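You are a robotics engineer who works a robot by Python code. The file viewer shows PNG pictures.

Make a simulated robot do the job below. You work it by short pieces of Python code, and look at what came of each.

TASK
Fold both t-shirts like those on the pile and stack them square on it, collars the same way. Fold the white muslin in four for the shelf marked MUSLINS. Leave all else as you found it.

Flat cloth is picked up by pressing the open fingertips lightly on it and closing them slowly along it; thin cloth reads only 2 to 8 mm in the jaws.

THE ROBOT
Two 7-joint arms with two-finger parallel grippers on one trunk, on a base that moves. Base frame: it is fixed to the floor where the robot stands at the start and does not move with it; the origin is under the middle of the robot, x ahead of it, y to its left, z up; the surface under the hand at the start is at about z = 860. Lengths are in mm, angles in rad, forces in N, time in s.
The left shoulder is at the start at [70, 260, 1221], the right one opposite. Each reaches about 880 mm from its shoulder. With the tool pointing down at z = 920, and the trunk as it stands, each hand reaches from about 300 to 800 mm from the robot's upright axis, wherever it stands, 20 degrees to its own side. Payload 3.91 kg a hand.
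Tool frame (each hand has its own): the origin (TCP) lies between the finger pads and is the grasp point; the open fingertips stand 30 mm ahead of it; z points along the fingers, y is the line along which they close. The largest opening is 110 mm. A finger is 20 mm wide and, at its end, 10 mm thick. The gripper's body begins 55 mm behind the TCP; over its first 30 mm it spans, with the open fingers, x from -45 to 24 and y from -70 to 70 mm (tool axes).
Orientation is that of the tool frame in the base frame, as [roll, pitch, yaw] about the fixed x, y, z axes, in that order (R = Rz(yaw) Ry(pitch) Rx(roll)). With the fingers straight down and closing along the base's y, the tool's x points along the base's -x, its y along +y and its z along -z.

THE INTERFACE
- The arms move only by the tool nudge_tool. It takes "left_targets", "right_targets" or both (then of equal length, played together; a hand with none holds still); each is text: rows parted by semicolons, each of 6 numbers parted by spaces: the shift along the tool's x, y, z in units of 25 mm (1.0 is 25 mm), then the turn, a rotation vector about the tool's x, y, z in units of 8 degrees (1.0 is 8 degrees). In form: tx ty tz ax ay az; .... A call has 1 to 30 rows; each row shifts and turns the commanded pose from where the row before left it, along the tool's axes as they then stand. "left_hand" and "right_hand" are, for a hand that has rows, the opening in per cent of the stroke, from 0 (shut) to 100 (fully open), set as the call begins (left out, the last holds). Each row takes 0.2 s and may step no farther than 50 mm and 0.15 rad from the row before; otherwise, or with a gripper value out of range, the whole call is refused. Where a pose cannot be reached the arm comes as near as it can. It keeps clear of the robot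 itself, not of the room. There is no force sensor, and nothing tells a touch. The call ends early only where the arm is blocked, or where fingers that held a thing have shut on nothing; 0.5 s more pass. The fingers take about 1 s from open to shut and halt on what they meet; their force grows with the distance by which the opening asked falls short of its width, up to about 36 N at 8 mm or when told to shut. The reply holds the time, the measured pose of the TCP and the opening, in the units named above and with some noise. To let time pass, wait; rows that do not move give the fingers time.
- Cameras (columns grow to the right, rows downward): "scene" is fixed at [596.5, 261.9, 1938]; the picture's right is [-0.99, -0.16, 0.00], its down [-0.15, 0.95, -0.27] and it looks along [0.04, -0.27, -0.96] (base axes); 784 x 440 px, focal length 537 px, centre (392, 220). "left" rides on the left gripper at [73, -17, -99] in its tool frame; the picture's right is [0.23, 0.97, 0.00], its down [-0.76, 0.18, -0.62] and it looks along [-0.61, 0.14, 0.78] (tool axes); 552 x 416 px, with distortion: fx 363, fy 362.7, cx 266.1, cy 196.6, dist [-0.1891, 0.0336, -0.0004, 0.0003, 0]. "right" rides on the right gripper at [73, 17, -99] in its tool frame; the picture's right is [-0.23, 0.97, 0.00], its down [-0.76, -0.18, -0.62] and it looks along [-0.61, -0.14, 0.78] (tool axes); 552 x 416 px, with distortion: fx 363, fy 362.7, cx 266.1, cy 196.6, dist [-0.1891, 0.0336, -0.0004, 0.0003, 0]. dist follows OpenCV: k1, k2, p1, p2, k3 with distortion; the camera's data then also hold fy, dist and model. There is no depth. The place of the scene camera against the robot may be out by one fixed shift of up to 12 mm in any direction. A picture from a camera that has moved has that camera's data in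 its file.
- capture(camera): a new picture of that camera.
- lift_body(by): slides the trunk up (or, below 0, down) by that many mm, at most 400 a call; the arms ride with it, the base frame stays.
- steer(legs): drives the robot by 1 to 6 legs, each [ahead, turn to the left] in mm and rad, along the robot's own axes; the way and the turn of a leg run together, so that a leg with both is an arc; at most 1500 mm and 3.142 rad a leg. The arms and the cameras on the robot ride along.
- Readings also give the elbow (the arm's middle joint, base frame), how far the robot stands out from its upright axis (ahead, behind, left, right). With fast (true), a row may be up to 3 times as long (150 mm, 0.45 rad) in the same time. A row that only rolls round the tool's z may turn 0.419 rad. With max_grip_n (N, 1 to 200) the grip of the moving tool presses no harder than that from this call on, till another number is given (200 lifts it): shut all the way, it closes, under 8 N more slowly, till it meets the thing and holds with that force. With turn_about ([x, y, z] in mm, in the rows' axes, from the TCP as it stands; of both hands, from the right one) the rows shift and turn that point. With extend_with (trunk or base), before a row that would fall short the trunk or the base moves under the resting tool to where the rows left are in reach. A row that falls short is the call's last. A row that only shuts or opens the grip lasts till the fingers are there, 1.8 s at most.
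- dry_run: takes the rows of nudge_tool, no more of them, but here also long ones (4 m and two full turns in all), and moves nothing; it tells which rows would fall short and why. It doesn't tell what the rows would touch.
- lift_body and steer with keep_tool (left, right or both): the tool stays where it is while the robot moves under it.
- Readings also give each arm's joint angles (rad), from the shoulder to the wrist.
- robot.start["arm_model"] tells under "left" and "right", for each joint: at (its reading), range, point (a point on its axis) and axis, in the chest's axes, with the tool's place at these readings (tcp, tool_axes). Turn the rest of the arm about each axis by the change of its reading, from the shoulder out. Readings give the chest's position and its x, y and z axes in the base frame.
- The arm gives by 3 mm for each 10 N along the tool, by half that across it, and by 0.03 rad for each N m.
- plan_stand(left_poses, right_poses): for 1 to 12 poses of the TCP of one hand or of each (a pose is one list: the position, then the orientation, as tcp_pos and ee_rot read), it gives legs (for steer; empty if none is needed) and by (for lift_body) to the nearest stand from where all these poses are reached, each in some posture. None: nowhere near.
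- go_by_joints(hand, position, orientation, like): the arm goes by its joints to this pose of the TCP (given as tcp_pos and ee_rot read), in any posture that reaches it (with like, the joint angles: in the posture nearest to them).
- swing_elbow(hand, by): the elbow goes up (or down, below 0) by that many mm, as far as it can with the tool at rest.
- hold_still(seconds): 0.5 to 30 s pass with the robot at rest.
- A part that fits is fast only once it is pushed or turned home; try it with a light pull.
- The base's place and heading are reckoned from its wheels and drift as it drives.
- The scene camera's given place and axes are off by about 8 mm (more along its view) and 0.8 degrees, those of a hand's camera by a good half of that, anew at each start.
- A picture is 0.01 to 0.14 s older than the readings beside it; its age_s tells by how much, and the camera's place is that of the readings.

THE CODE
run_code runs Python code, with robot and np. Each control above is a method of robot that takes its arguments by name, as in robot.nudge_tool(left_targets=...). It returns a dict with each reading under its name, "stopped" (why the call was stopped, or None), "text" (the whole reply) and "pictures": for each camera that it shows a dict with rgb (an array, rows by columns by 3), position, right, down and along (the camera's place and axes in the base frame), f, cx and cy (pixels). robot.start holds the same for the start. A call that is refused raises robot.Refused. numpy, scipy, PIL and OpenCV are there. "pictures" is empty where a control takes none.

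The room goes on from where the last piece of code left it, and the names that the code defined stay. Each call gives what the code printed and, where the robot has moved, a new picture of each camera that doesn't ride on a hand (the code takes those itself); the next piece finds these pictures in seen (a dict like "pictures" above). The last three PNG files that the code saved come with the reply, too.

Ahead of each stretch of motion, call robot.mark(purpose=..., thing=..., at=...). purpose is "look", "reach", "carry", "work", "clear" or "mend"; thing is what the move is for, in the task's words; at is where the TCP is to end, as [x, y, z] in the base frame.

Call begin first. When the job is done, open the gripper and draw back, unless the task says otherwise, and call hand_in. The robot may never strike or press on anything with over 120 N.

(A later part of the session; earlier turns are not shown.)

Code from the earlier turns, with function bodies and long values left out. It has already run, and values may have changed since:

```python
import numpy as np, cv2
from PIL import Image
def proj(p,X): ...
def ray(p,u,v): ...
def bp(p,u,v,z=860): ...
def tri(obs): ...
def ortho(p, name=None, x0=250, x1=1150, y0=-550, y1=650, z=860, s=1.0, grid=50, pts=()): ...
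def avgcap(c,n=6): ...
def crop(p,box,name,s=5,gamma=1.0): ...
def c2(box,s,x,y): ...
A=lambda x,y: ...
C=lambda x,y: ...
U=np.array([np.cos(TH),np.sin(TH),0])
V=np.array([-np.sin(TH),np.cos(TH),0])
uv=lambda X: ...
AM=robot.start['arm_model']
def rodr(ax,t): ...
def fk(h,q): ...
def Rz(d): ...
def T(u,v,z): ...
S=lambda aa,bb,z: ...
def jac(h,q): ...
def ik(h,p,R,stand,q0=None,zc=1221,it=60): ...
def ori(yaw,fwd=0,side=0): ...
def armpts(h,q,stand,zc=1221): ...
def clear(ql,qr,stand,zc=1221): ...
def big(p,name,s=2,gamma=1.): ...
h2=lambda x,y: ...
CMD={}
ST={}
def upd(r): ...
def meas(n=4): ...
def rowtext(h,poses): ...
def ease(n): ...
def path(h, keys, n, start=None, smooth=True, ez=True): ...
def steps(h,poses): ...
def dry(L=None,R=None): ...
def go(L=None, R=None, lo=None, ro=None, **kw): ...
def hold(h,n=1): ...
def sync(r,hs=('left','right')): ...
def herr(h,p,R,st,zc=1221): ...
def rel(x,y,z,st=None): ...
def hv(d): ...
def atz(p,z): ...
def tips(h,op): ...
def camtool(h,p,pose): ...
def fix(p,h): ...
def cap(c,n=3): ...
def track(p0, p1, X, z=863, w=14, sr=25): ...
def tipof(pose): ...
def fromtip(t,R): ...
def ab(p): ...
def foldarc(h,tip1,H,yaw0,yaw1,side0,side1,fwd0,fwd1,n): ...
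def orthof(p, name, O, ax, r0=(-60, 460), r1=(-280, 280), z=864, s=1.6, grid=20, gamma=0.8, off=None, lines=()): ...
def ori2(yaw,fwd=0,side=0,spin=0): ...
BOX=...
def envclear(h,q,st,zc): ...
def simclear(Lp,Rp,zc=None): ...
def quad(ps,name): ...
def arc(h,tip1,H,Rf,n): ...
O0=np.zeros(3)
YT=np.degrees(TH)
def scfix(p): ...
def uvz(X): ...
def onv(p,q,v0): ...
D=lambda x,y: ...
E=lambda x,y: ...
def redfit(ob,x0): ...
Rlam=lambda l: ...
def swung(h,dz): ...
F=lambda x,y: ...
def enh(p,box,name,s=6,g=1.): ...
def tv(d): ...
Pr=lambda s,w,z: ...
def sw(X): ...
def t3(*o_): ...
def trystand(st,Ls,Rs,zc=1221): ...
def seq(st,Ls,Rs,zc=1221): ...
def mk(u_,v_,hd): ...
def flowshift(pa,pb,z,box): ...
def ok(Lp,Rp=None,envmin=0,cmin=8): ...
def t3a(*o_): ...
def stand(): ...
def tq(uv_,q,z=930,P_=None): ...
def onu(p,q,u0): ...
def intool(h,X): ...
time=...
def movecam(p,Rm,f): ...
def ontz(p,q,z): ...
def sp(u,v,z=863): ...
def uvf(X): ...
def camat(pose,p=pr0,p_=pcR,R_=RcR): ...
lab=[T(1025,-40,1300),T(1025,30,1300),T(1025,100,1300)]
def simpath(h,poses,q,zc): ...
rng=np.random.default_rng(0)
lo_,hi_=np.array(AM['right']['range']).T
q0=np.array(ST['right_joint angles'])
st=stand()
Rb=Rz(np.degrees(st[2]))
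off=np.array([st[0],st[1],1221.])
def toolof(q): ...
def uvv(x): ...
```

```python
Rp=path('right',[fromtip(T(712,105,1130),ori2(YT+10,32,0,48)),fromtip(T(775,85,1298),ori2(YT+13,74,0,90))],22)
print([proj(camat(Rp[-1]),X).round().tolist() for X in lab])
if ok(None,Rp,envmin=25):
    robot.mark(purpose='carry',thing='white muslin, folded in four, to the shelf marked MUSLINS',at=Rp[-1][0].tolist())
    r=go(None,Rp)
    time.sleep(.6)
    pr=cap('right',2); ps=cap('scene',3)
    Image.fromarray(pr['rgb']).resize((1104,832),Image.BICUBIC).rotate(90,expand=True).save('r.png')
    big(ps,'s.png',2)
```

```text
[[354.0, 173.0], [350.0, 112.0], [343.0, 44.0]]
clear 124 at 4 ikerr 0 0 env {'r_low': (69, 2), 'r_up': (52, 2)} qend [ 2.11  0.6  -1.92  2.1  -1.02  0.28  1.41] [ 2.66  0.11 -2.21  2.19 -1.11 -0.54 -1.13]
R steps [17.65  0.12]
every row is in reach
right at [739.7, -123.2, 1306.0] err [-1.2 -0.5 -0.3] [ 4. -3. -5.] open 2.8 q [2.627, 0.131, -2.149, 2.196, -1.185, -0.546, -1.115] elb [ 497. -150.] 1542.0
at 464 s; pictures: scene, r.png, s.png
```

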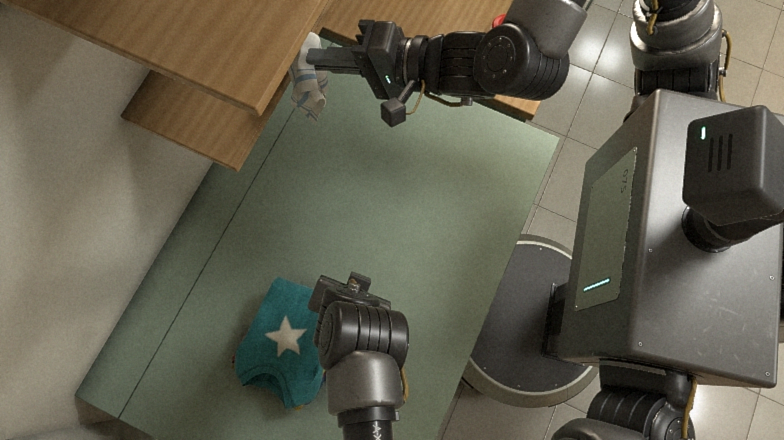

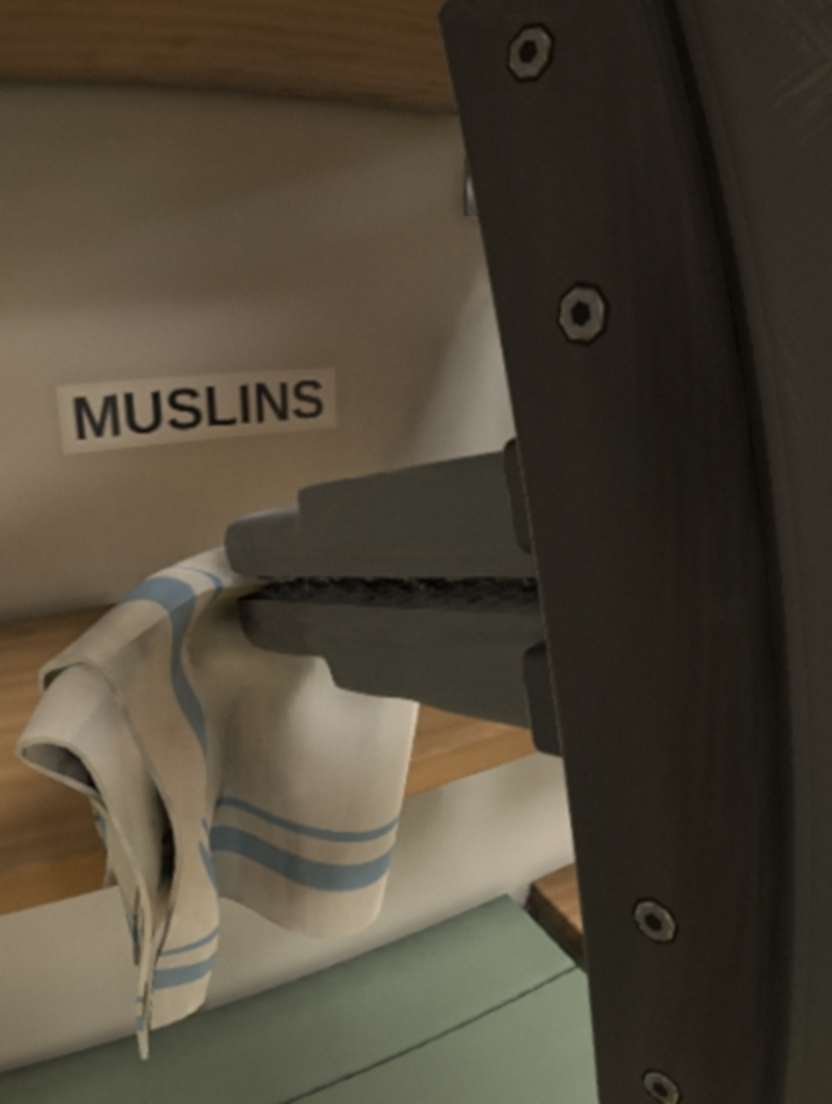

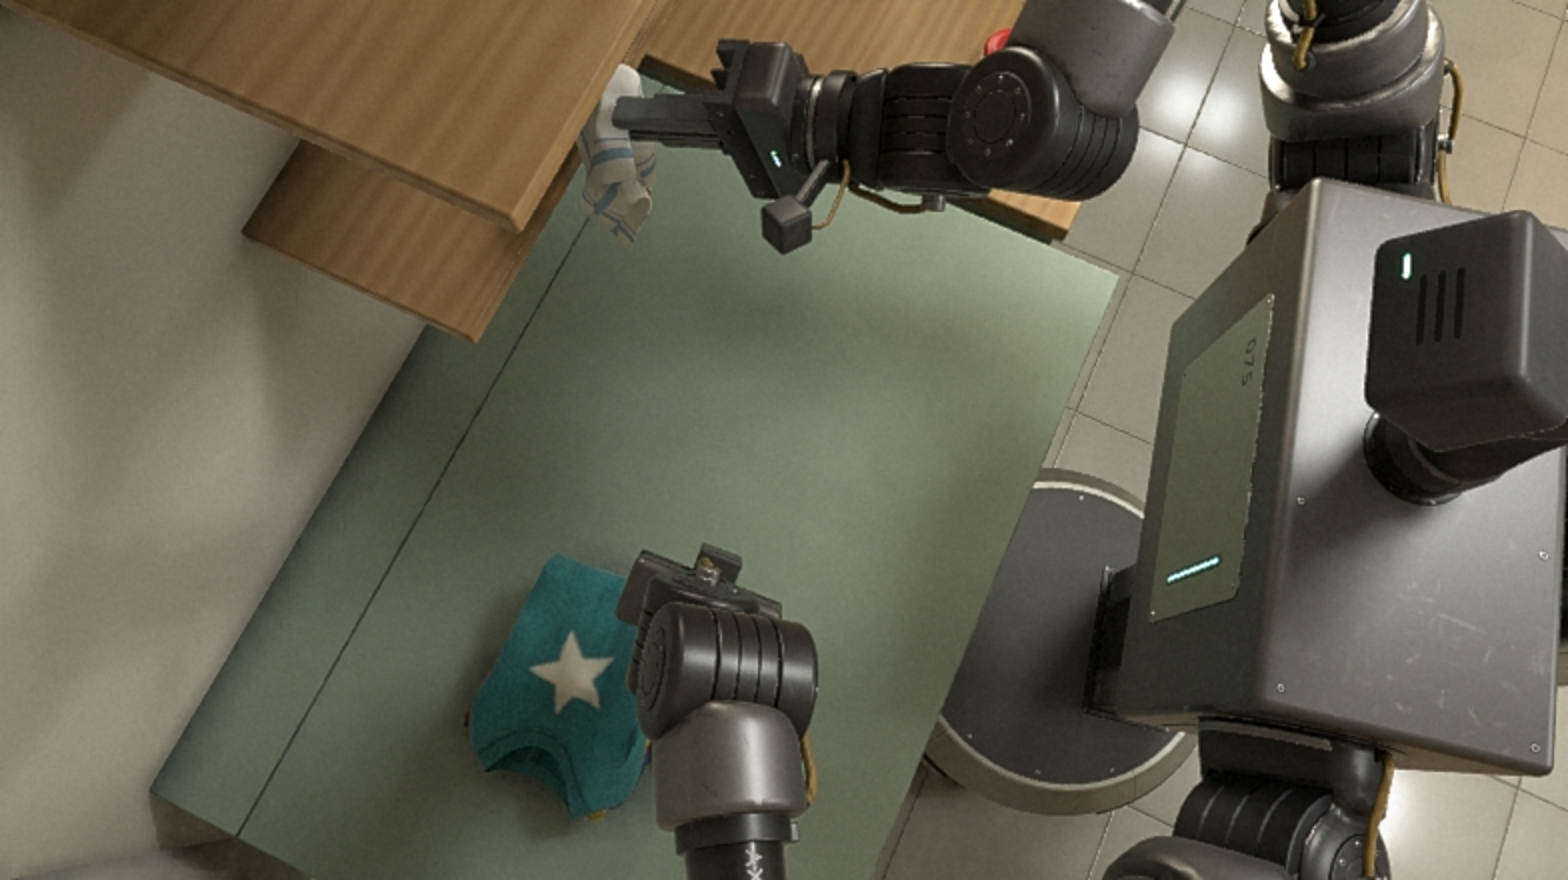

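```python
pr=cap('right',4); ps=cap('scene',5); sc=scfix(ps)
crop(pr,(0,0,300,230),'r.png',4,.75); crop(ps,(270,20,370,135),'s.png',9,.7)
def rp(X,Y): return ((1104-Y)/2,X/2)
print('label',[uvz(onu(pr,rp(*q),1025)) for q in [(58,388),(63,454),(334,368),(337,428)]])
print('shelf front top edge at z1202',[uvz(bp(pr,*rp(*q),1202)) for q in [(0,865),(100,845),(420,770),(520,740)]])
print('shelf front lower edge at z1180',[uvz(bp(pr,*rp(*q),1180)) for q in [(0,912),(100,888),(420,793),(520,760)]])
print('shelf back at z1202',[uvz(bp(pr,*rp(*q),1202)) for q in [(0,620),(100,606)]])
print('upper back at z1463',[uvz(bp(pr,*rp(*q),1463)) for q in [(0,84),(200,90),(450,112)]])
print('corner',t3((pr,)+rp(145,1058),(sc,316,121)))
```

```text
label [array([1025.,  110., 1316.]), array([1025.,  111., 1283.]), array([1025.,  -37., 1315.]), array([1025.,  -38., 1282.])]
shelf front top edge at z1202 [array([ 831.,  158., 1202.]), array([ 829.,  128., 1202.]), array([ 820.,   24., 1202.]), array([ 818.,  -16., 1202.])]
shelf front lower edge at z1180 [array([ 836.,  164., 1180.]), array([ 835.,  132., 1180.]), array([ 834.,   16., 1180.]), array([ 833.,  -29., 1180.])]
shelf back at z1202 [array([1026.,  156., 1202.]), array([1020.,  104., 1202.])]
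upper back at z1463 [array([1038.,  126., 1463.]), array([1042.,   28., 1463.]), array([1034., -117., 1463.])]
corner (array([ 745.,  130., 1212.]), array([0.3, 0.3]))
at 464 s; pictures: r.png, s.png
```

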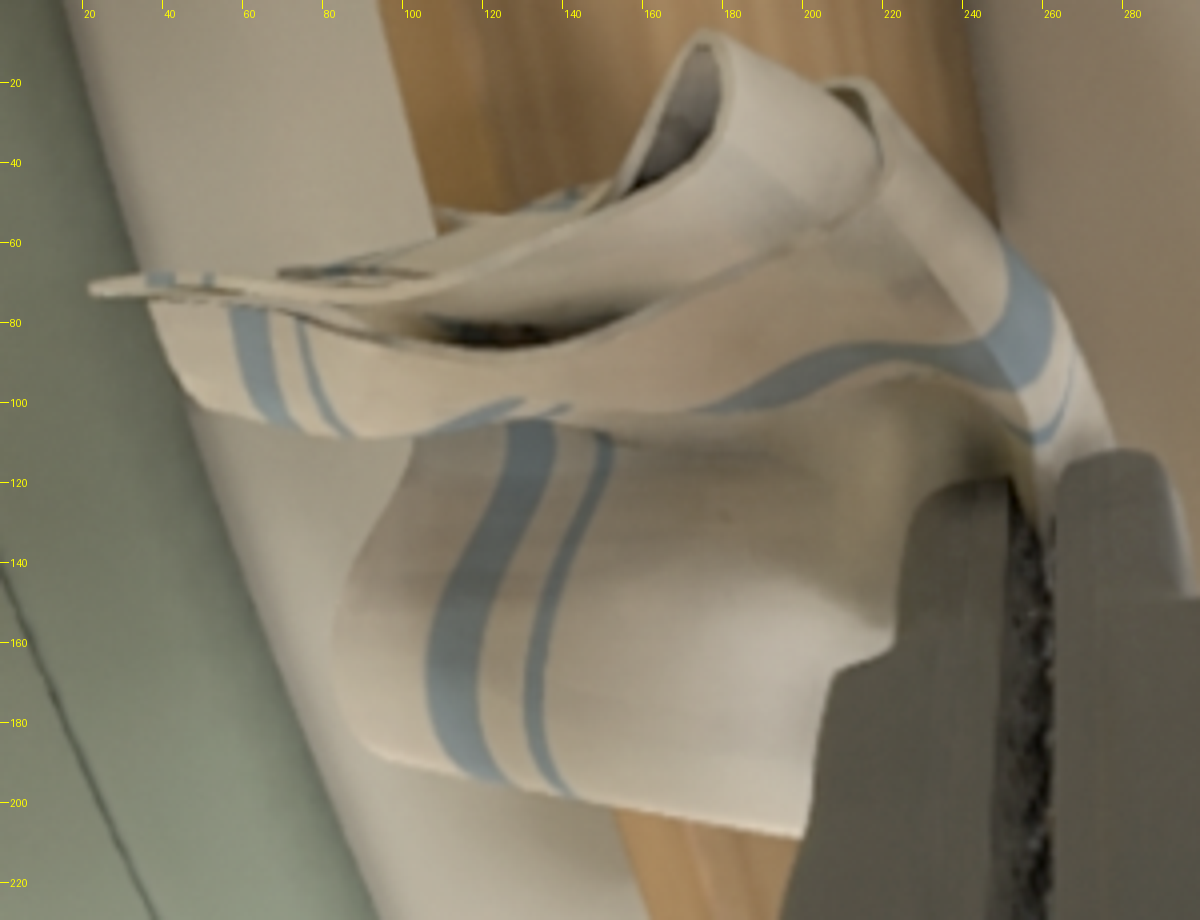

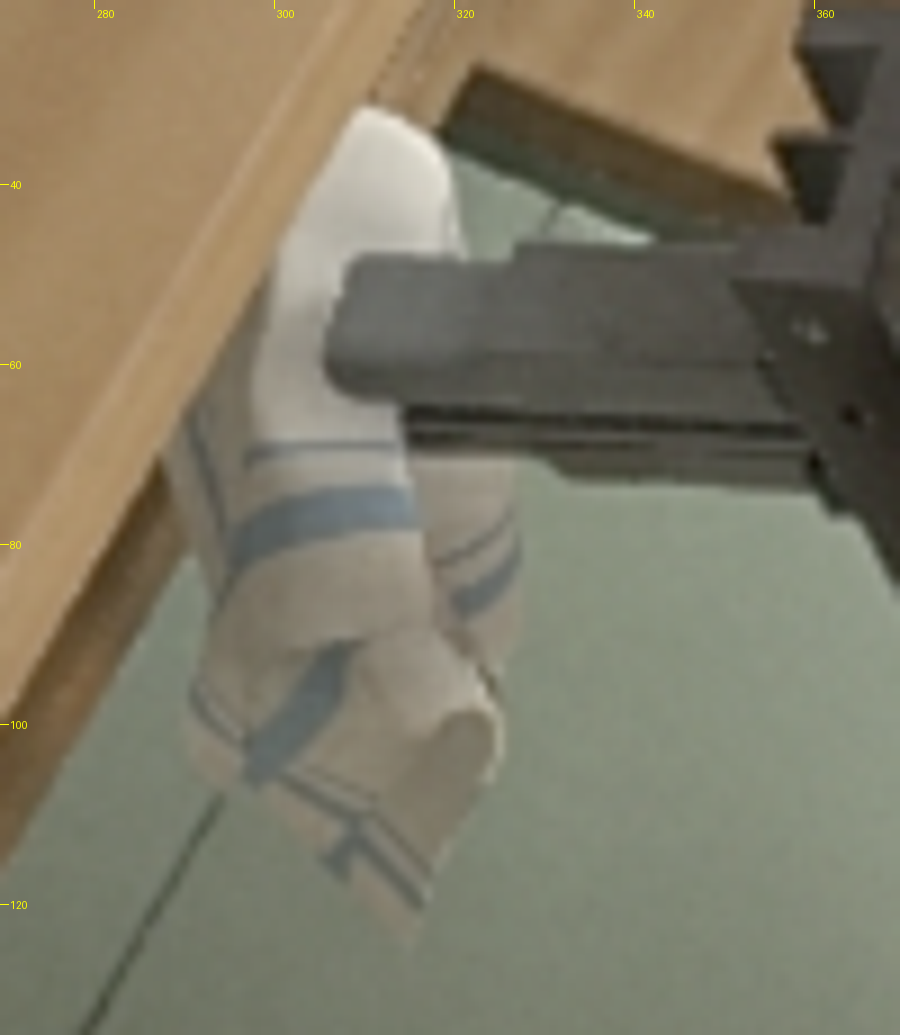

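```python
for nm,a,b in [('inner ridge',(176,8),(324,100)),('outer ridge',(215,22),(313,90)),('P?',(47,98),(320,108)),('B?',(69,67),(303,115)),('spine low',(86,170),(327,90))]:
    print(nm,t3((pr,*a),(sc,*b)))
q0=np.array(ST['right_joint angles'])
for zc in (1221,1100):
  qs,e=ik('right',*CMD['right'],stand(),q0,zc)
  for yw in (0,25):
    print('zc',zc,'yaw',yw)
    for (u,z) in [(985,1292),(960,1285),(930,1275),(900,1255),(875,1230),(855,1212)]:
        row=[]
        for f in (40,50,60,70,80,88):
            q=qs.copy()
            for p in path('right',[fromtip(T(u,30,z),ori2(YT+yw,f,0,90))],8): q,e=ik('right',*p,stand(),q,zc)
            ec=envclear('right',q,stand(),zc); row.append((f,round(ec['up']),round(ec['low']))+(('X',) if e>1 else ()))
        print('  ',u,z,row)
```

```text
inner ridge (array([ 718.,  133., 1305.]), array([0.6, 0.6]))
outer ridge (array([ 737.,  128., 1306.]), array([1., 1.]))
P? (array([ 743.,  117., 1228.]), array([2.2, 2.2]))
B? (array([ 768.,  128., 1213.]), array([1.4, 1.4]))
spine low (array([ 748.,   84., 1227.]), array([0.6, 0.6]))
zc 1221 yaw 0
   985 1292 [(40, -52, 101), (50, -52, 83), (60, -42, 64), (70, -17, 45), (80, 10, 26), (88, 25, 12)]
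   960 1285 [(40, -51, 94), (50, -52, 76), (60, -38, 57), (70, -6, 38), (80, 21, 19), (88, 36, 5)]
   930 1275 [(40, -51, 84), (50, -43, 66), (60, -17, 47), (70, 13, 28), (80, 40, 9), (88, 53, -5)]
   900 1255 [(40, -48, 65), (50, -16, 50), (60, 14, 34), (70, 45, 17), (80, 64, 1), (88, 72, -11)]
   875 1230 [(40, -19, 51), (50, 14, 40), (60, 45, 31), (70, 69, 22), (80, 81, 16), (88, 85, 11)]
   855 1212 [(40, 4, 49), (50, 37, 43), (60, 67, 39), (70, 83, 35), (80, 90, 32), (88, 96, 28, 'X')]
zc 1221 yaw 25
   985 1292 [(40, -52, 101), (50, -52, 83), (60, -35, 64), (70, -4, 45), (80, 27, 26), (88, 50, 12)]
   960 1285 [(40, -52, 94), (50, -52, 76), (60, -31, 57), (70, 0, 38), (80, 34, 19), (88, 57, 5)]
   930 1275 [(40, -51, 84), (50, -52, 66), (60, -25, 47), (70, 10, 28), (80, 45, 9), (88, 67, -5)]
   900 1255 [(40, -52, 64), (50, -31, 47), (60, -1, 30), (70, 32, 12), (80, 62, -6), (88, 80, -20)]
   875 1230 [(40, -32, 46), (50, -3, 34), (60, 27, 22), (70, 56, 13), (80, 78, 6), (88, 86, 2)]
   855 1212 [(40, -11, 43), (50, 18, 36), (60, 48, 31), (70, 70, 26), (80, 79, 23), (88, 98, 21)]
zc 1100 yaw 0
   985 1292 [(40, -38, 76, 'X'), (50, -35, 83), (60, -23, 64), (70, 5, 45), (80, 37, 26), (88, 63, 12)]
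   960 1285 [(40, -46, 80, 'X'), (50, -43, 76), (60, -18, 57), (70, 13, 38), (80, 45, 19), (88, 71, 5)]
   930 1275 [(40, -51, 84), (50, -29, 66), (60, 2, 47), (70, 33, 28), (80, 64, 9), (88, 88, -5)]
   900 1255 [(40, -34, 65), (50, -2, 50), (60, 33, 34), (70, 64, 17), (80, 94, 1), (88, 115, -11)]
   875 1230 [(40, -5, 51), (50, 29, 40), (60, 64, 31), (70, 95, 22), (80, 124, 16), (88, 135, 11)]
   855 1212 [(40, 18, 49), (50, 54, 43), (60, 89, 39), (70, 120, 35), (80, 140, 32), (88, 142, 30)]
zc 1100 yaw 25
   985 1292 [(40, -43, 88, 'X'), (50, -44, 83), (60, -19, 64), (70, 14, 45), (80, 51, 26), (88, 84, 12)]
   960 1285 [(40, -52, 93, 'X'), (50, -43, 76), (60, -16, 57), (70, 17, 38), (80, 54, 19), (88, 87, 5)]
   930 1275 [(40, -52, 84), (50, -38, 66), (60, -6, 47), (70, 28, 28), (80, 63, 9), (88, 94, -5)]
   900 1255 [(40, -41, 64), (50, -10, 47), (60, 21, 30), (70, 52, 12), (80, 85, -6), (88, 114, -20)]
   875 1230 [(40, -12, 46), (50, 19, 34), (60, 49, 22), (70, 80, 13), (80, 111, 6), (88, 137, 2)]
   855 1212 [(40, 11, 43), (50, 41, 36), (60, 71, 31), (70, 101, 26), (80, 130, 23), (88, 151, 21)]
at 464 s; pictures: none, as the robot has not moved
```

```python
BOX['up']=((710, 1040), (-900, 248), (1457, 1486))
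K=lambda u,v,z,f,yw: fromtip(T(u,v,z),ori2(YT+yw,f,0,90))
Rp=path('right',[K(870,84,1301,80,20),K(972,82,1298,85,25)],12)
if ok(None,Rp,envmin=15):
    robot.mark(purpose='carry',thing='white muslin, folded in four, onto the shelf marked MUSLINS',at=Rp[-1][0].tolist())
    r=go(None,Rp)
    time.sleep(.6)
    pr=cap('right',2)
    def rot(p,name,g=.8): Image.fromarray((255*(p['rgb'][:300]/255.)**g).astype(np.uint8)).resize((1380,750),Image.BICUBIC).rotate(90,expand=True).save(name)
    rot(pr,'r.png')
```

```text
clear 193 at 0 ikerr 0 0 env {'r_up': (25, 9), 'r_low': (23, 11)} qend [ 2.11  0.6  -1.92  2.1  -1.02  0.28  1.41] [ 2.23  0.45 -2.27  1.65 -0.23 -0.65 -2.32]
R steps [20.94  0.03]
every row is in reach
right at [928.4, -184.8, 1300.4] err [-1.  -0.8 -0.2] [ 2.  2. -0.] open 2.8 q [2.175, 0.501, -2.154, 1.655, -0.279, -0.663, -2.395] elb [ 614. -263.] 1402.0
at 467 s; pictures: scene, r.png
```

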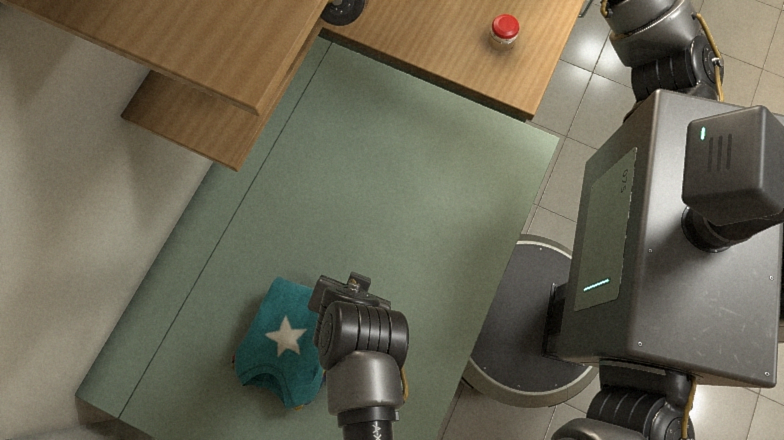

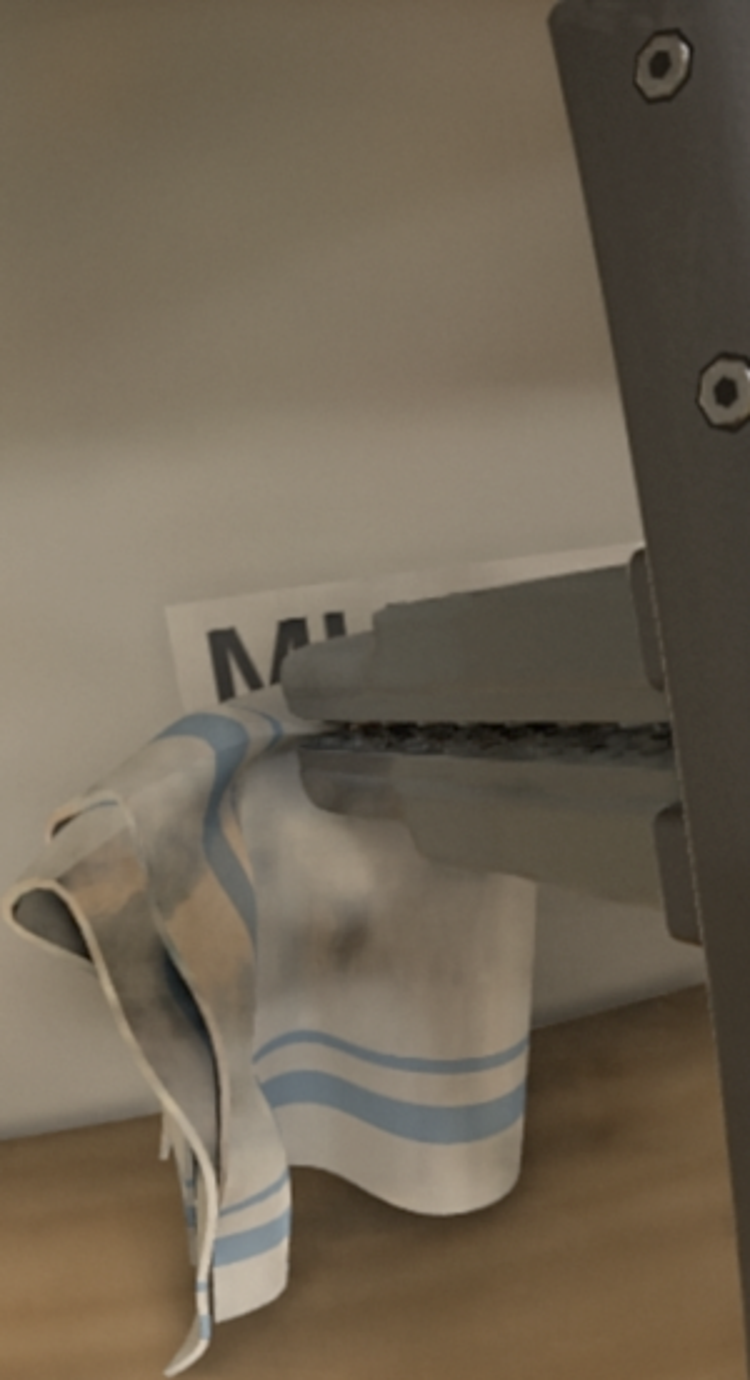

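```python
Rp=path('right',[K(958,76,1284,82,23),K(915,57,1272,75,16)],7)
if ok(None,Rp,envmin=12):
    robot.mark(purpose='carry',thing='white muslin, lay it on the shelf marked MUSLINS',at=Rp[-1][0].tolist())
    r=go(None,Rp)
    time.sleep(.3)
    pr=cap('right',2); rot(pr,'r.png')
```

```text
clear 264 at 6 ikerr 0 0 env {'r_low': (13, 3), 'r_up': (26, 6)} qend [ 2.11  0.6  -1.92  2.1  -1.02  0.28  1.41] [ 2.27  0.45 -2.08  1.84 -0.83 -0.7  -1.93]
R steps [11.52  0.04]
every row is in reach
right at [867.1, -188.7, 1280.0] err [-1.2 -0.4  0.2] [-3. -2.  2.] open 2.8 q [2.269, 0.456, -2.072, 1.841, -0.836, -0.702, -1.936] elb [ 597. -250.] 1435.0
at 469 s; pictures: scene, r.png
```

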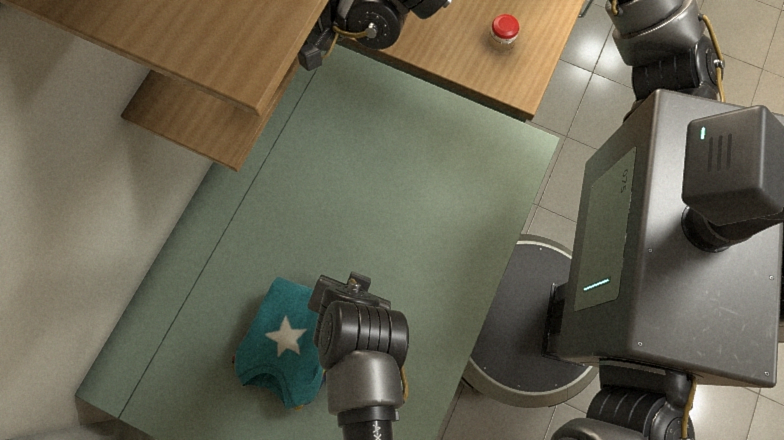

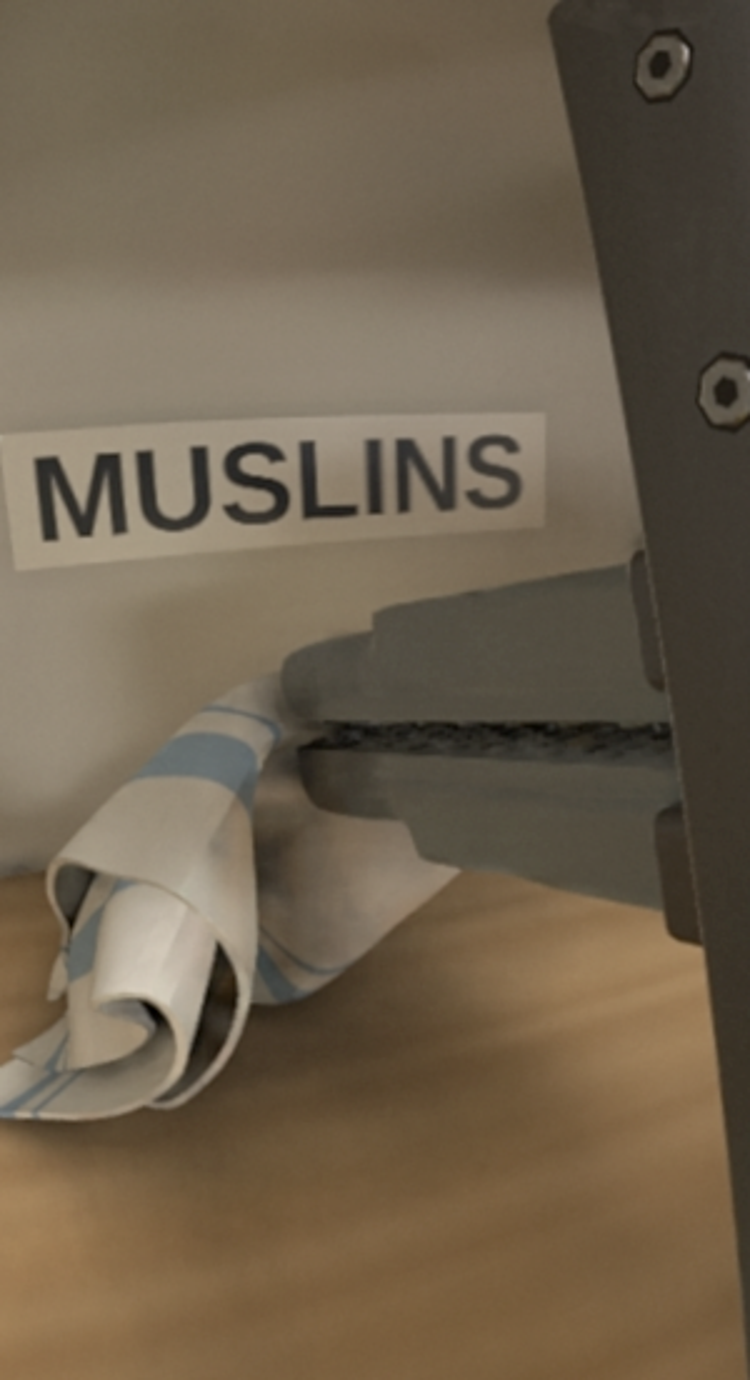

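```python
Rp=path('right',[K(888,47,1247,66,8),K(860,40,1219,57,1)],8)
if ok(None,Rp,envmin=12):
    robot.mark(purpose='carry',thing='white muslin, lay it on the shelf marked MUSLINS',at=Rp[-1][0].tolist())
    r=go(None,Rp)
    time.sleep(.3)
    pr=cap('right',2); rot(pr,'r.png')
    orthof(pr,'s.png',O0,U,r0=(800,1030),r1=(-60,180),z=1208,s=3.6,grid=20)
```

```text
clear 233 at 7 ikerr 0 0 env {'r_low': (16, 0), 'r_up': (26, 0)} qend [ 2.11  0.6  -1.92  2.1  -1.02  0.28  1.41] [ 2.31  0.27 -2.04  1.84 -1.29 -0.36 -1.43]
R steps [11.03  0.06]
every row is in reach
right at [814.0, -183.8, 1234.3] err [-1.4 -0.2 -1. ] [-1. -6. -3.] open 2.6 q [2.335, 0.257, -2.077, 1.857, -1.257, -0.36, -1.405] elb [ 582. -179.] 1469.0
at 472 s; pictures: scene, r.png, s.png
```

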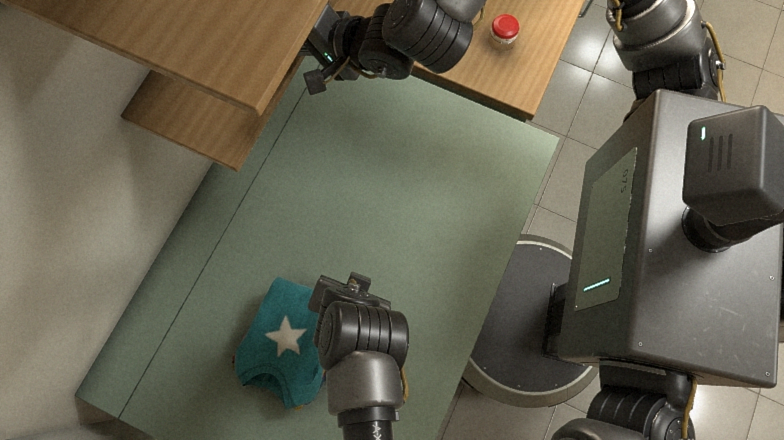

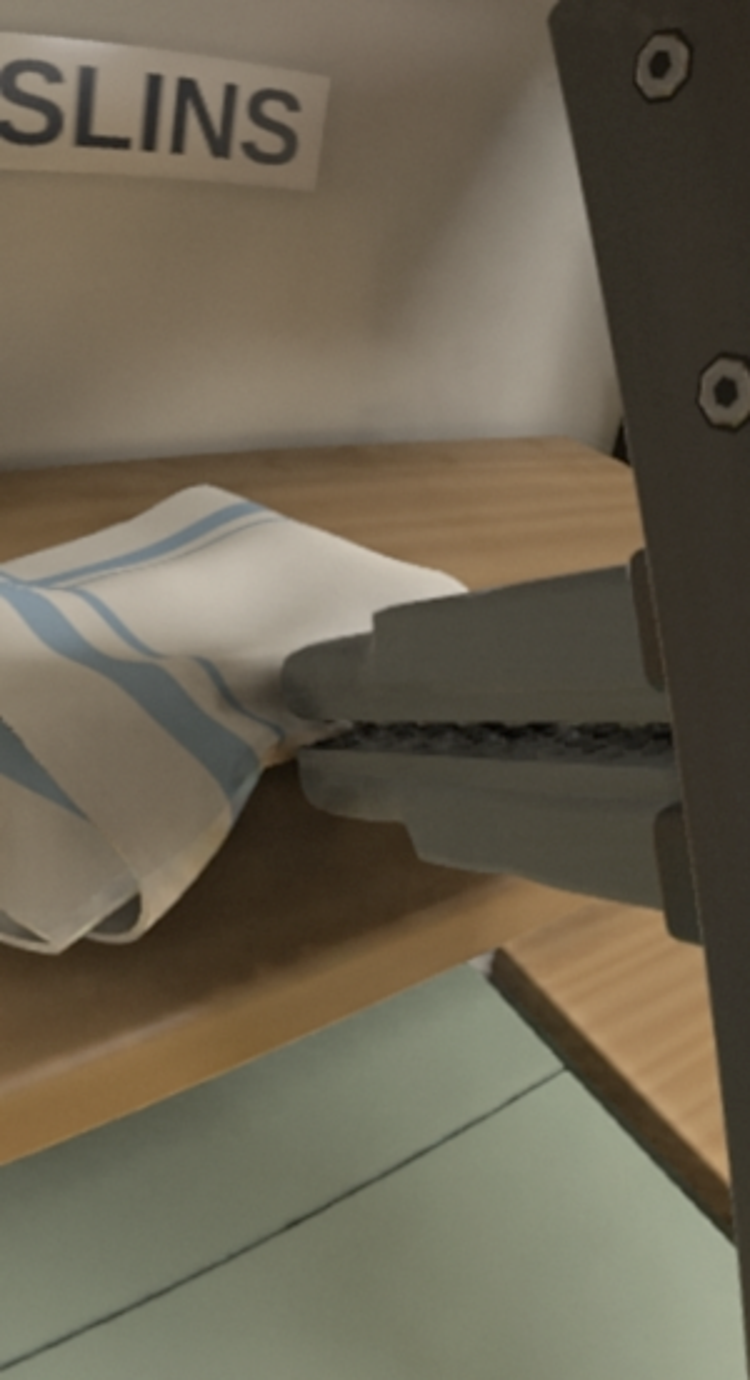

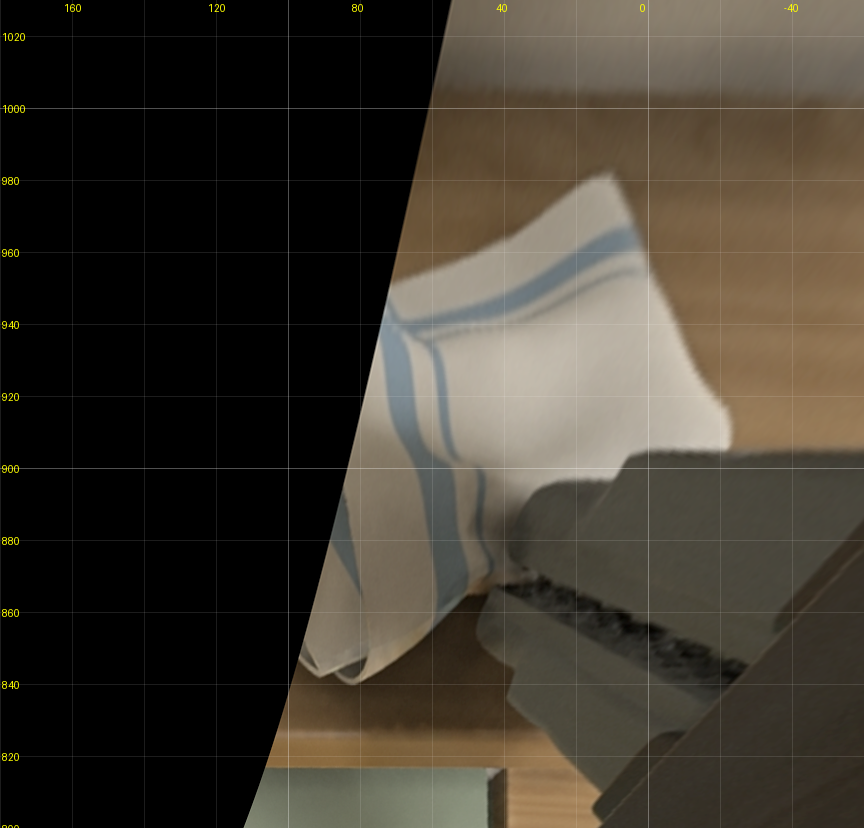

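```python
p0,R0=CMD['right']; t0=tipof(CMD['right'])
Rp=[fromtip(t0+T(2,0,0),R0),fromtip(t0+T(3,0,1),R0)]+path('right',[fromtip(t0+T(-22,0,10),R0)+(.3,),K(815,90,1262,58,3)+(.72,),K(812,122,1285,58,4)+(1,)],10,start=fromtip(t0+T(3,0,1),R0))
print([proj(camat(Rp[-1]),T(u,v,1208)).round().tolist() for u,v in [(840,110),(950,110),(950,0),(840,0)]])
if ok(None,Rp,envmin=12):
    robot.mark(purpose='clear',thing='white muslin on the shelf marked MUSLINS',at=Rp[-1][0].tolist())
    r=go(None,Rp,ro=15)
    time.sleep(.3)
    pr=cap('right',3); rot(pr,'r.png')
    orthof(pr,'s.png',O0,U,r0=(800,1030),r1=(-60,180),z=1208,s=3.6,grid=20)
```

```text
[[184.0, 124.0], [279.0, 63.0], [300.0, 179.0], [230.0, 258.0]]
clear 165 at 11 ikerr 0 0 env {'r_low': (38, 0), 'r_up': (44, 1)} qend [ 2.11  0.6  -1.92  2.1  -1.02  0.28  1.41] [ 2.45  0.08 -1.96  1.75 -1.31 -0.19 -1.39]
R steps [22.76  0.01]
every row is in reach
right at [789.8, -92.6, 1300.4] err [-0.5  0.4 -0.5] [-2.  2. -5.] open 14.6 q [2.477, 0.066, -2.012, 1.752, -1.271, -0.162, -1.372] elb [ 533. -116.] 1512.0
at 474 s; pictures: scene, r.png, s.png
```

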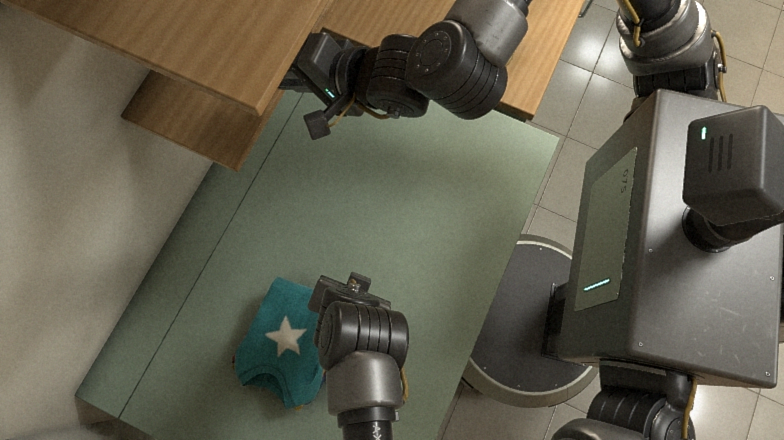

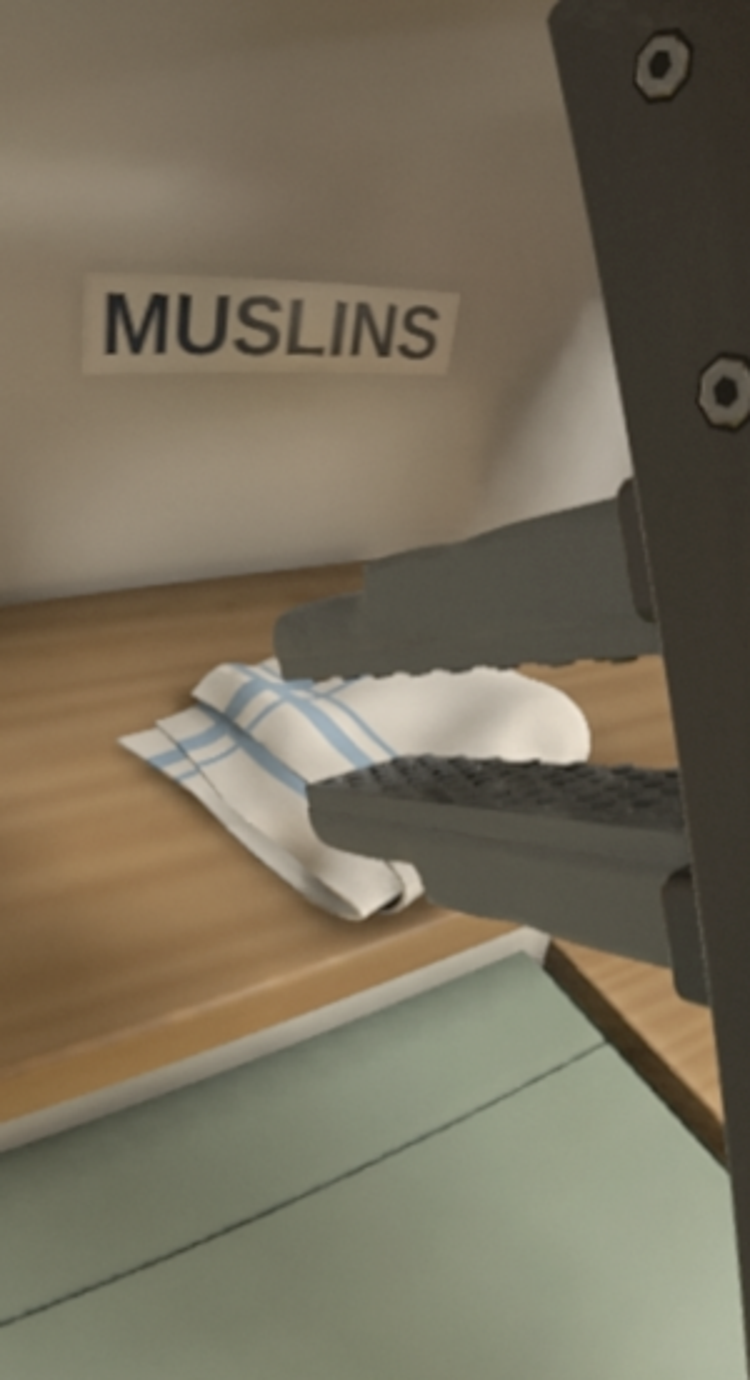

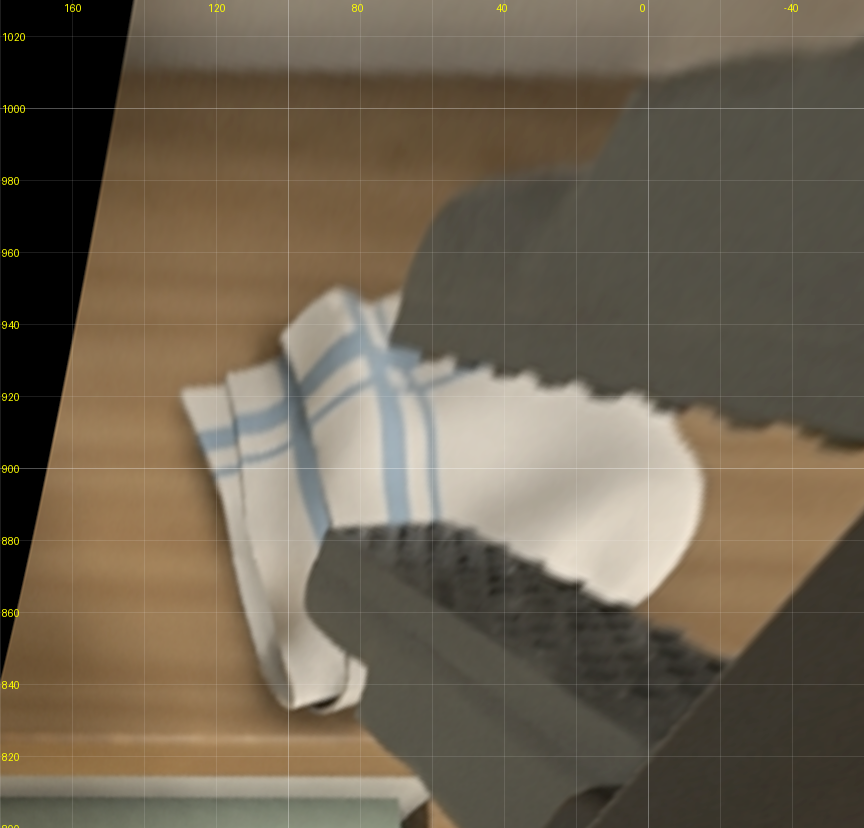

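```python
prA=pr
crop(pr,(170,20,330,260),'r.png',4,.8)
cs=[T(u,v,1208) for u,v in [(832,105),(925,132),(955,20),(860,-10)]]
for u,v,z,f,yw in [(770,0,1290,52,0),(770,-20,1300,52,-5),(760,20,1290,50,-10),(750,40,1280,50,-15),(750,0,1280,50,-10),(740,60,1270,48,-20)]:
    pose=K(u,v,z,f,yw); Rp=path('right',[pose],6); o_=simpath('right',Rp,np.array(ST['right_joint angles']),1221)
    print((u,v,z,f,yw),[proj(camat(pose),X).round().tolist() for X in cs],uvz(camat(pose)['position']),max(x[0] for x in o_),min(x[1] for x in o_),min(x[3] for x in o_))
```

```text
(770, 0, 1290, 52, 0) [[169.0, -105.0], [263.0, -156.0], [317.0, -10.0], [254.0, 68.0]] [ 682.   68. 1382.] 0 35 0.13
(770, -20, 1300, 52, -5) [[127.0, -142.0], [226.0, -206.0], [296.0, -52.0], [232.0, 30.0]] [ 689.   56. 1392.] 0 25 0.08
(760, 20, 1290, 50, -10) [[172.0, -89.0], [258.0, -170.0], [327.0, -30.0], [273.0, 62.0]] [ 689.  102. 1385.] 0 33 0.02
(750, 40, 1280, 50, -15) [[198.0, -74.0], [274.0, -167.0], [345.0, -33.0], [299.0, 64.0]] [ 686.  128. 1375.] 0 43 0.02
(750, 0, 1280, 50, -10) [[180.0, -137.0], [268.0, -215.0], [338.0, -59.0], [283.0, 29.0]] [ 679.   82. 1375.] 0 43 0.02
(740, 60, 1270, 48, -20) [[234.0, -64.0], [300.0, -170.0], [371.0, -40.0], [331.0, 62.0]] [ 687.  152. 1367.] 0 46 0.02
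at 474 s; pictures: r.png
```

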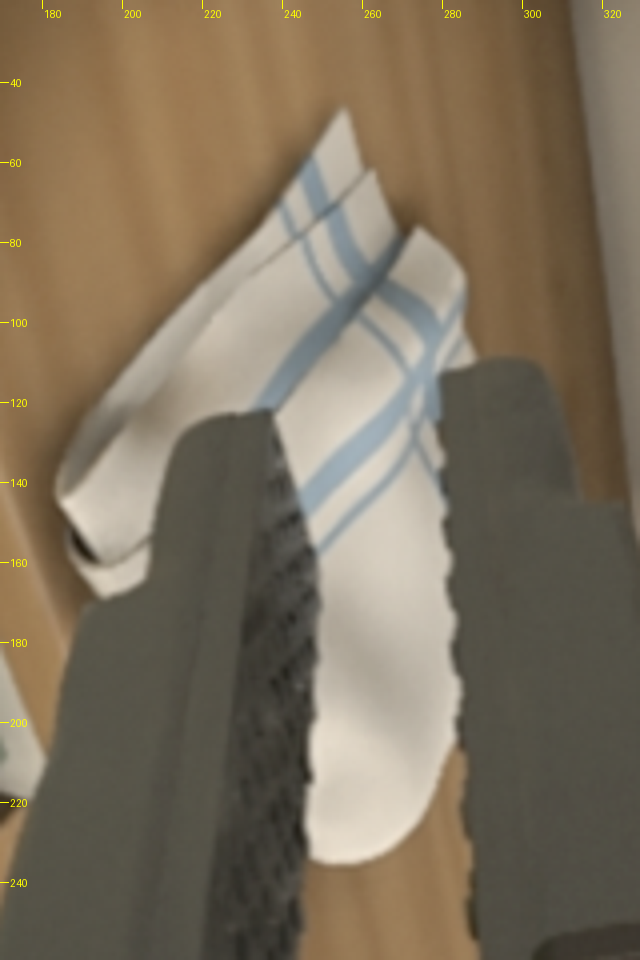

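```python
Rp=path('right',[K(785,112,1296,58,4)],4)
print([proj(camat(Rp[-1]),X).round().tolist() for X in cs])
if ok(None,Rp,envmin=12):
    robot.mark(purpose='clear',thing='white muslin on the shelf marked MUSLINS',at=Rp[-1][0].tolist())
    r=go(None,Rp,ro=100)
    time.sleep(.5)
    pr=cap('right',4)
    Image.fromarray((255*(pr['rgb'][10:250,160:340]/255.)**.9).astype(np.uint8)).resize((900,1200),Image.BICUBIC).rotate(90,expand=True).save('r.png')
    orthof(pr,'s.png',O0,U,r0=(800,1030),r1=(-60,180),z=1210,s=3.6,grid=20)
```

```text
[[190.0, 102.0], [261.0, 22.0], [301.0, 134.0], [253.0, 217.0]]
clear 165 at 0 ikerr 0 0 env {'r_up': (35, 3)} qend [ 2.11  0.6  -1.92  2.1  -1.02  0.28  1.41] [ 2.53  0.09 -1.98  1.84 -1.3  -0.13 -1.32]
R steps [9.29 0.  ]
every row is in reach
right at [760.9, -95.8, 1311.6] err [-0.7 -0.3 -0.3] [-2.  0. -4.] open 99.8 q [2.58, 0.068, -2.047, 1.854, -1.232, -0.105, -1.295] elb [ 504. -123.] 1534.0
at 476 s; pictures: scene, r.png, s.png
```

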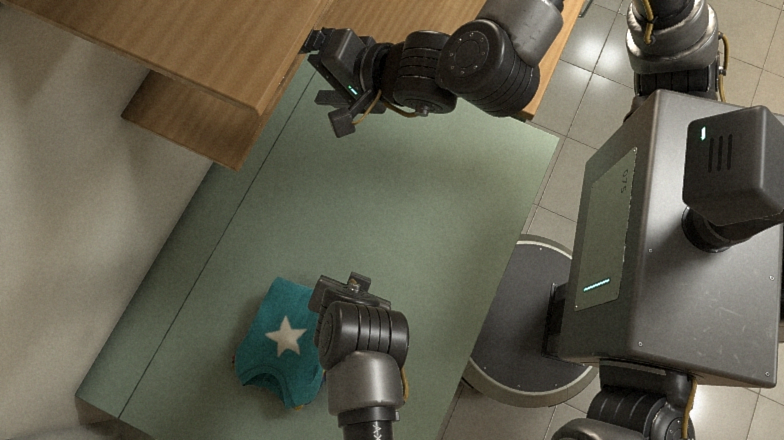

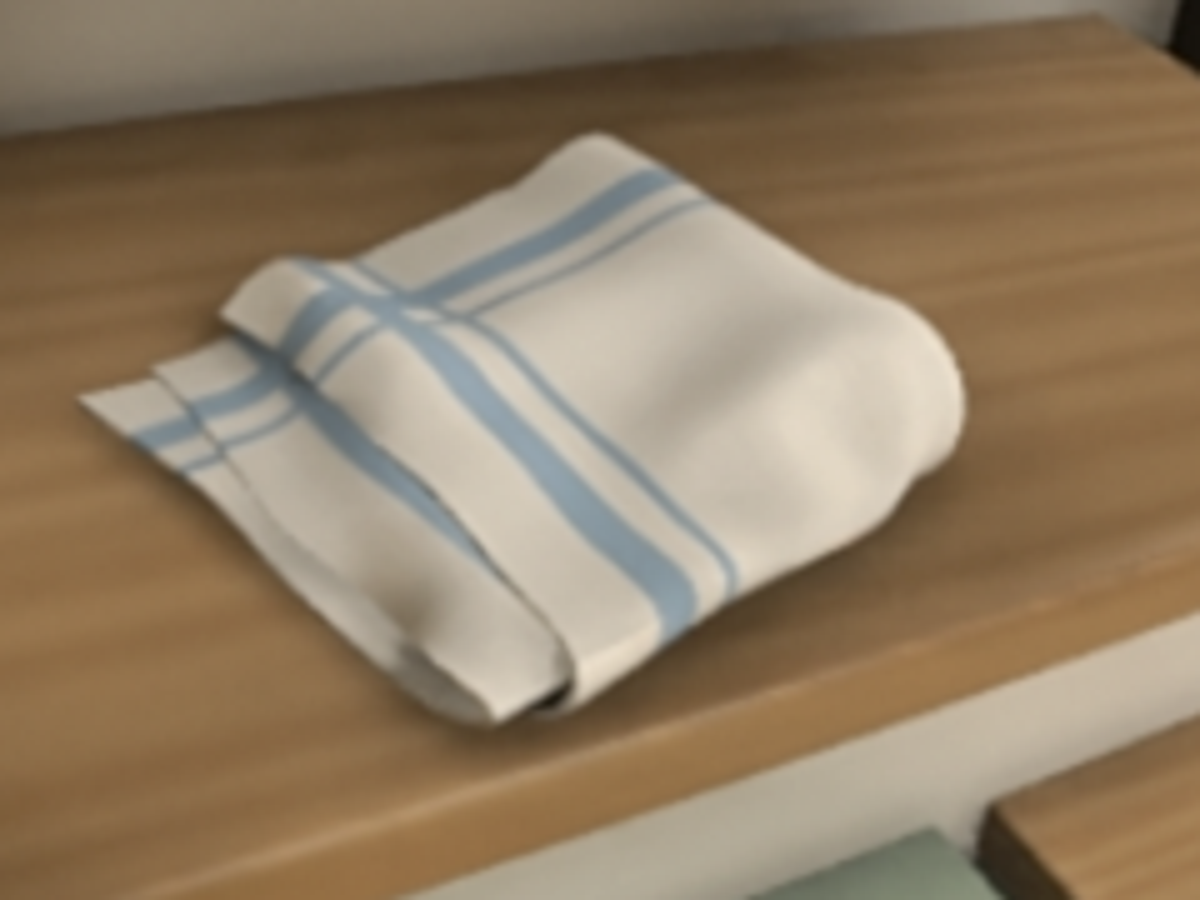

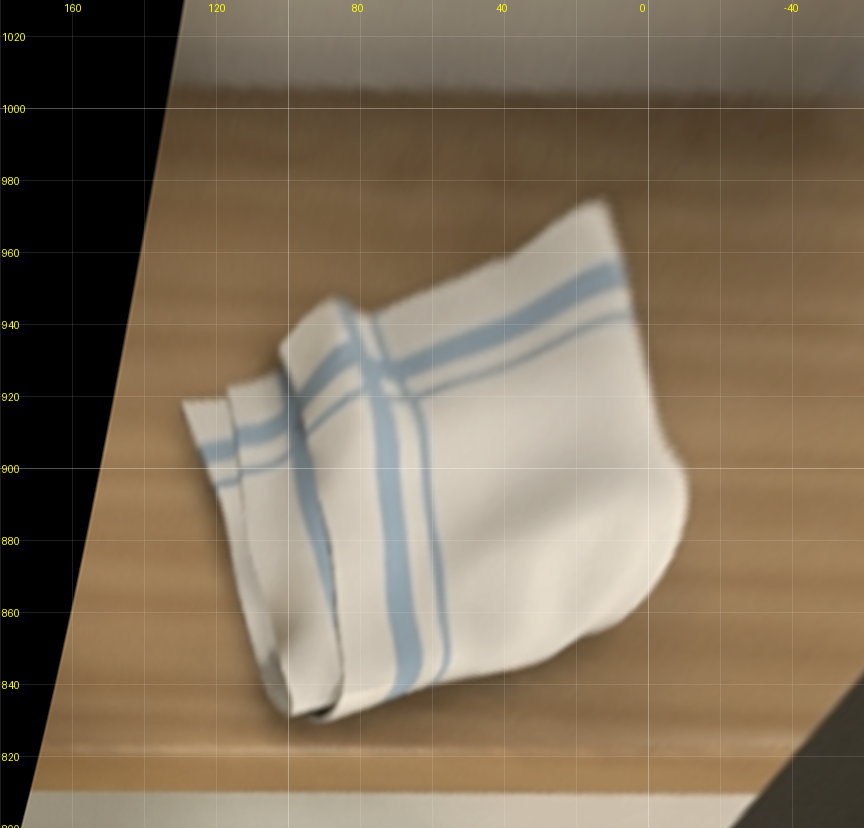

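```python
ph=camat(K(859,40,1218,57,1))
H=lambda X,Y:((1380-Y)/2.5,X/2.5); N=lambda X,Y:(160+(900-Y)/5-.5,10+X/5-.5)
for nm,a,b in [('spine far corner',H(205,487),N(598,135)),('thick at spine',H(250,505),N(668,175)),('thin at spine',H(280,518),N(708,202)),('thin x thin',H(78,590),N(468,317)),('outer ridge',H(135,905),N(572,668)),('inner ridge',H(55,950),N(497,720))]:
    print(nm,t3((ph,*a),(pr,*b)))
for nm,b,z in [('A',N(80,400),1207),('C',N(155,368),1210),('B',N(222,318),1213)]: print(nm,uvz(bp(pr,*b,z)))
for z in (1215,1225,1235): print(z,[uvz(bp(pr,*N(*q),z)).tolist() for q in [(860,285),(930,320),(965,400),(925,475),(880,522)]])
print('holding',[[uvz(bp(ph,*H(*q),z)).tolist() for z in (1215,1225,1235)] for q in [(440,570),(468,592)]])
print(uvz(pr['position']),uvz(ph['position']))
```

```text
spine far corner (array([ 962.,   20., 1216.]), array([0.5, 0.5]))
thick at spine (array([ 928.,   24., 1226.]), array([0.6, 0.6]))
thin at spine (array([ 910.,   27., 1230.]), array([0.4, 0.4]))
thin x thin (array([ 907.,   69., 1221.]), array([2.4, 2.4]))
outer ridge (array([ 857.,   75., 1192.]), array([2.9, 2.9]))
inner ridge (array([ 854.,   89., 1190.]), array([3.6, 3.6]))
A [ 922.  128. 1207.]
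C [ 922.  116. 1210.]
B [ 928.  104. 1213.]
1215 [[899.0, -1.0, 1215.0], [885.0, -6.0, 1215.0], [863.0, 2.0, 1215.0], [849.0, 21.0, 1215.0], [842.0, 34.0, 1215.0]]
1225 [[886.0, 10.0, 1225.0], [873.0, 5.0, 1225.0], [852.0, 13.0, 1225.0], [838.0, 30.0, 1225.0], [832.0, 42.0, 1225.0]]
1235 [[873.0, 21.0, 1235.0], [860.0, 16.0, 1235.0], [841.0, 24.0, 1235.0], [828.0, 40.0, 1235.0], [822.0, 51.0, 1235.0]]
holding [[[906.0, -12.0, 1215.0], [890.0, 2.0, 1225.0], [873.0, 15.0, 1235.0]], [[895.0, -12.0, 1215.0], [880.0, 2.0, 1225.0], [865.0, 15.0, 1235.0]]]
[ 683.  173. 1377.] [ 763.  107. 1302.]
at 476 s; pictures: none, as the robot has not moved
```

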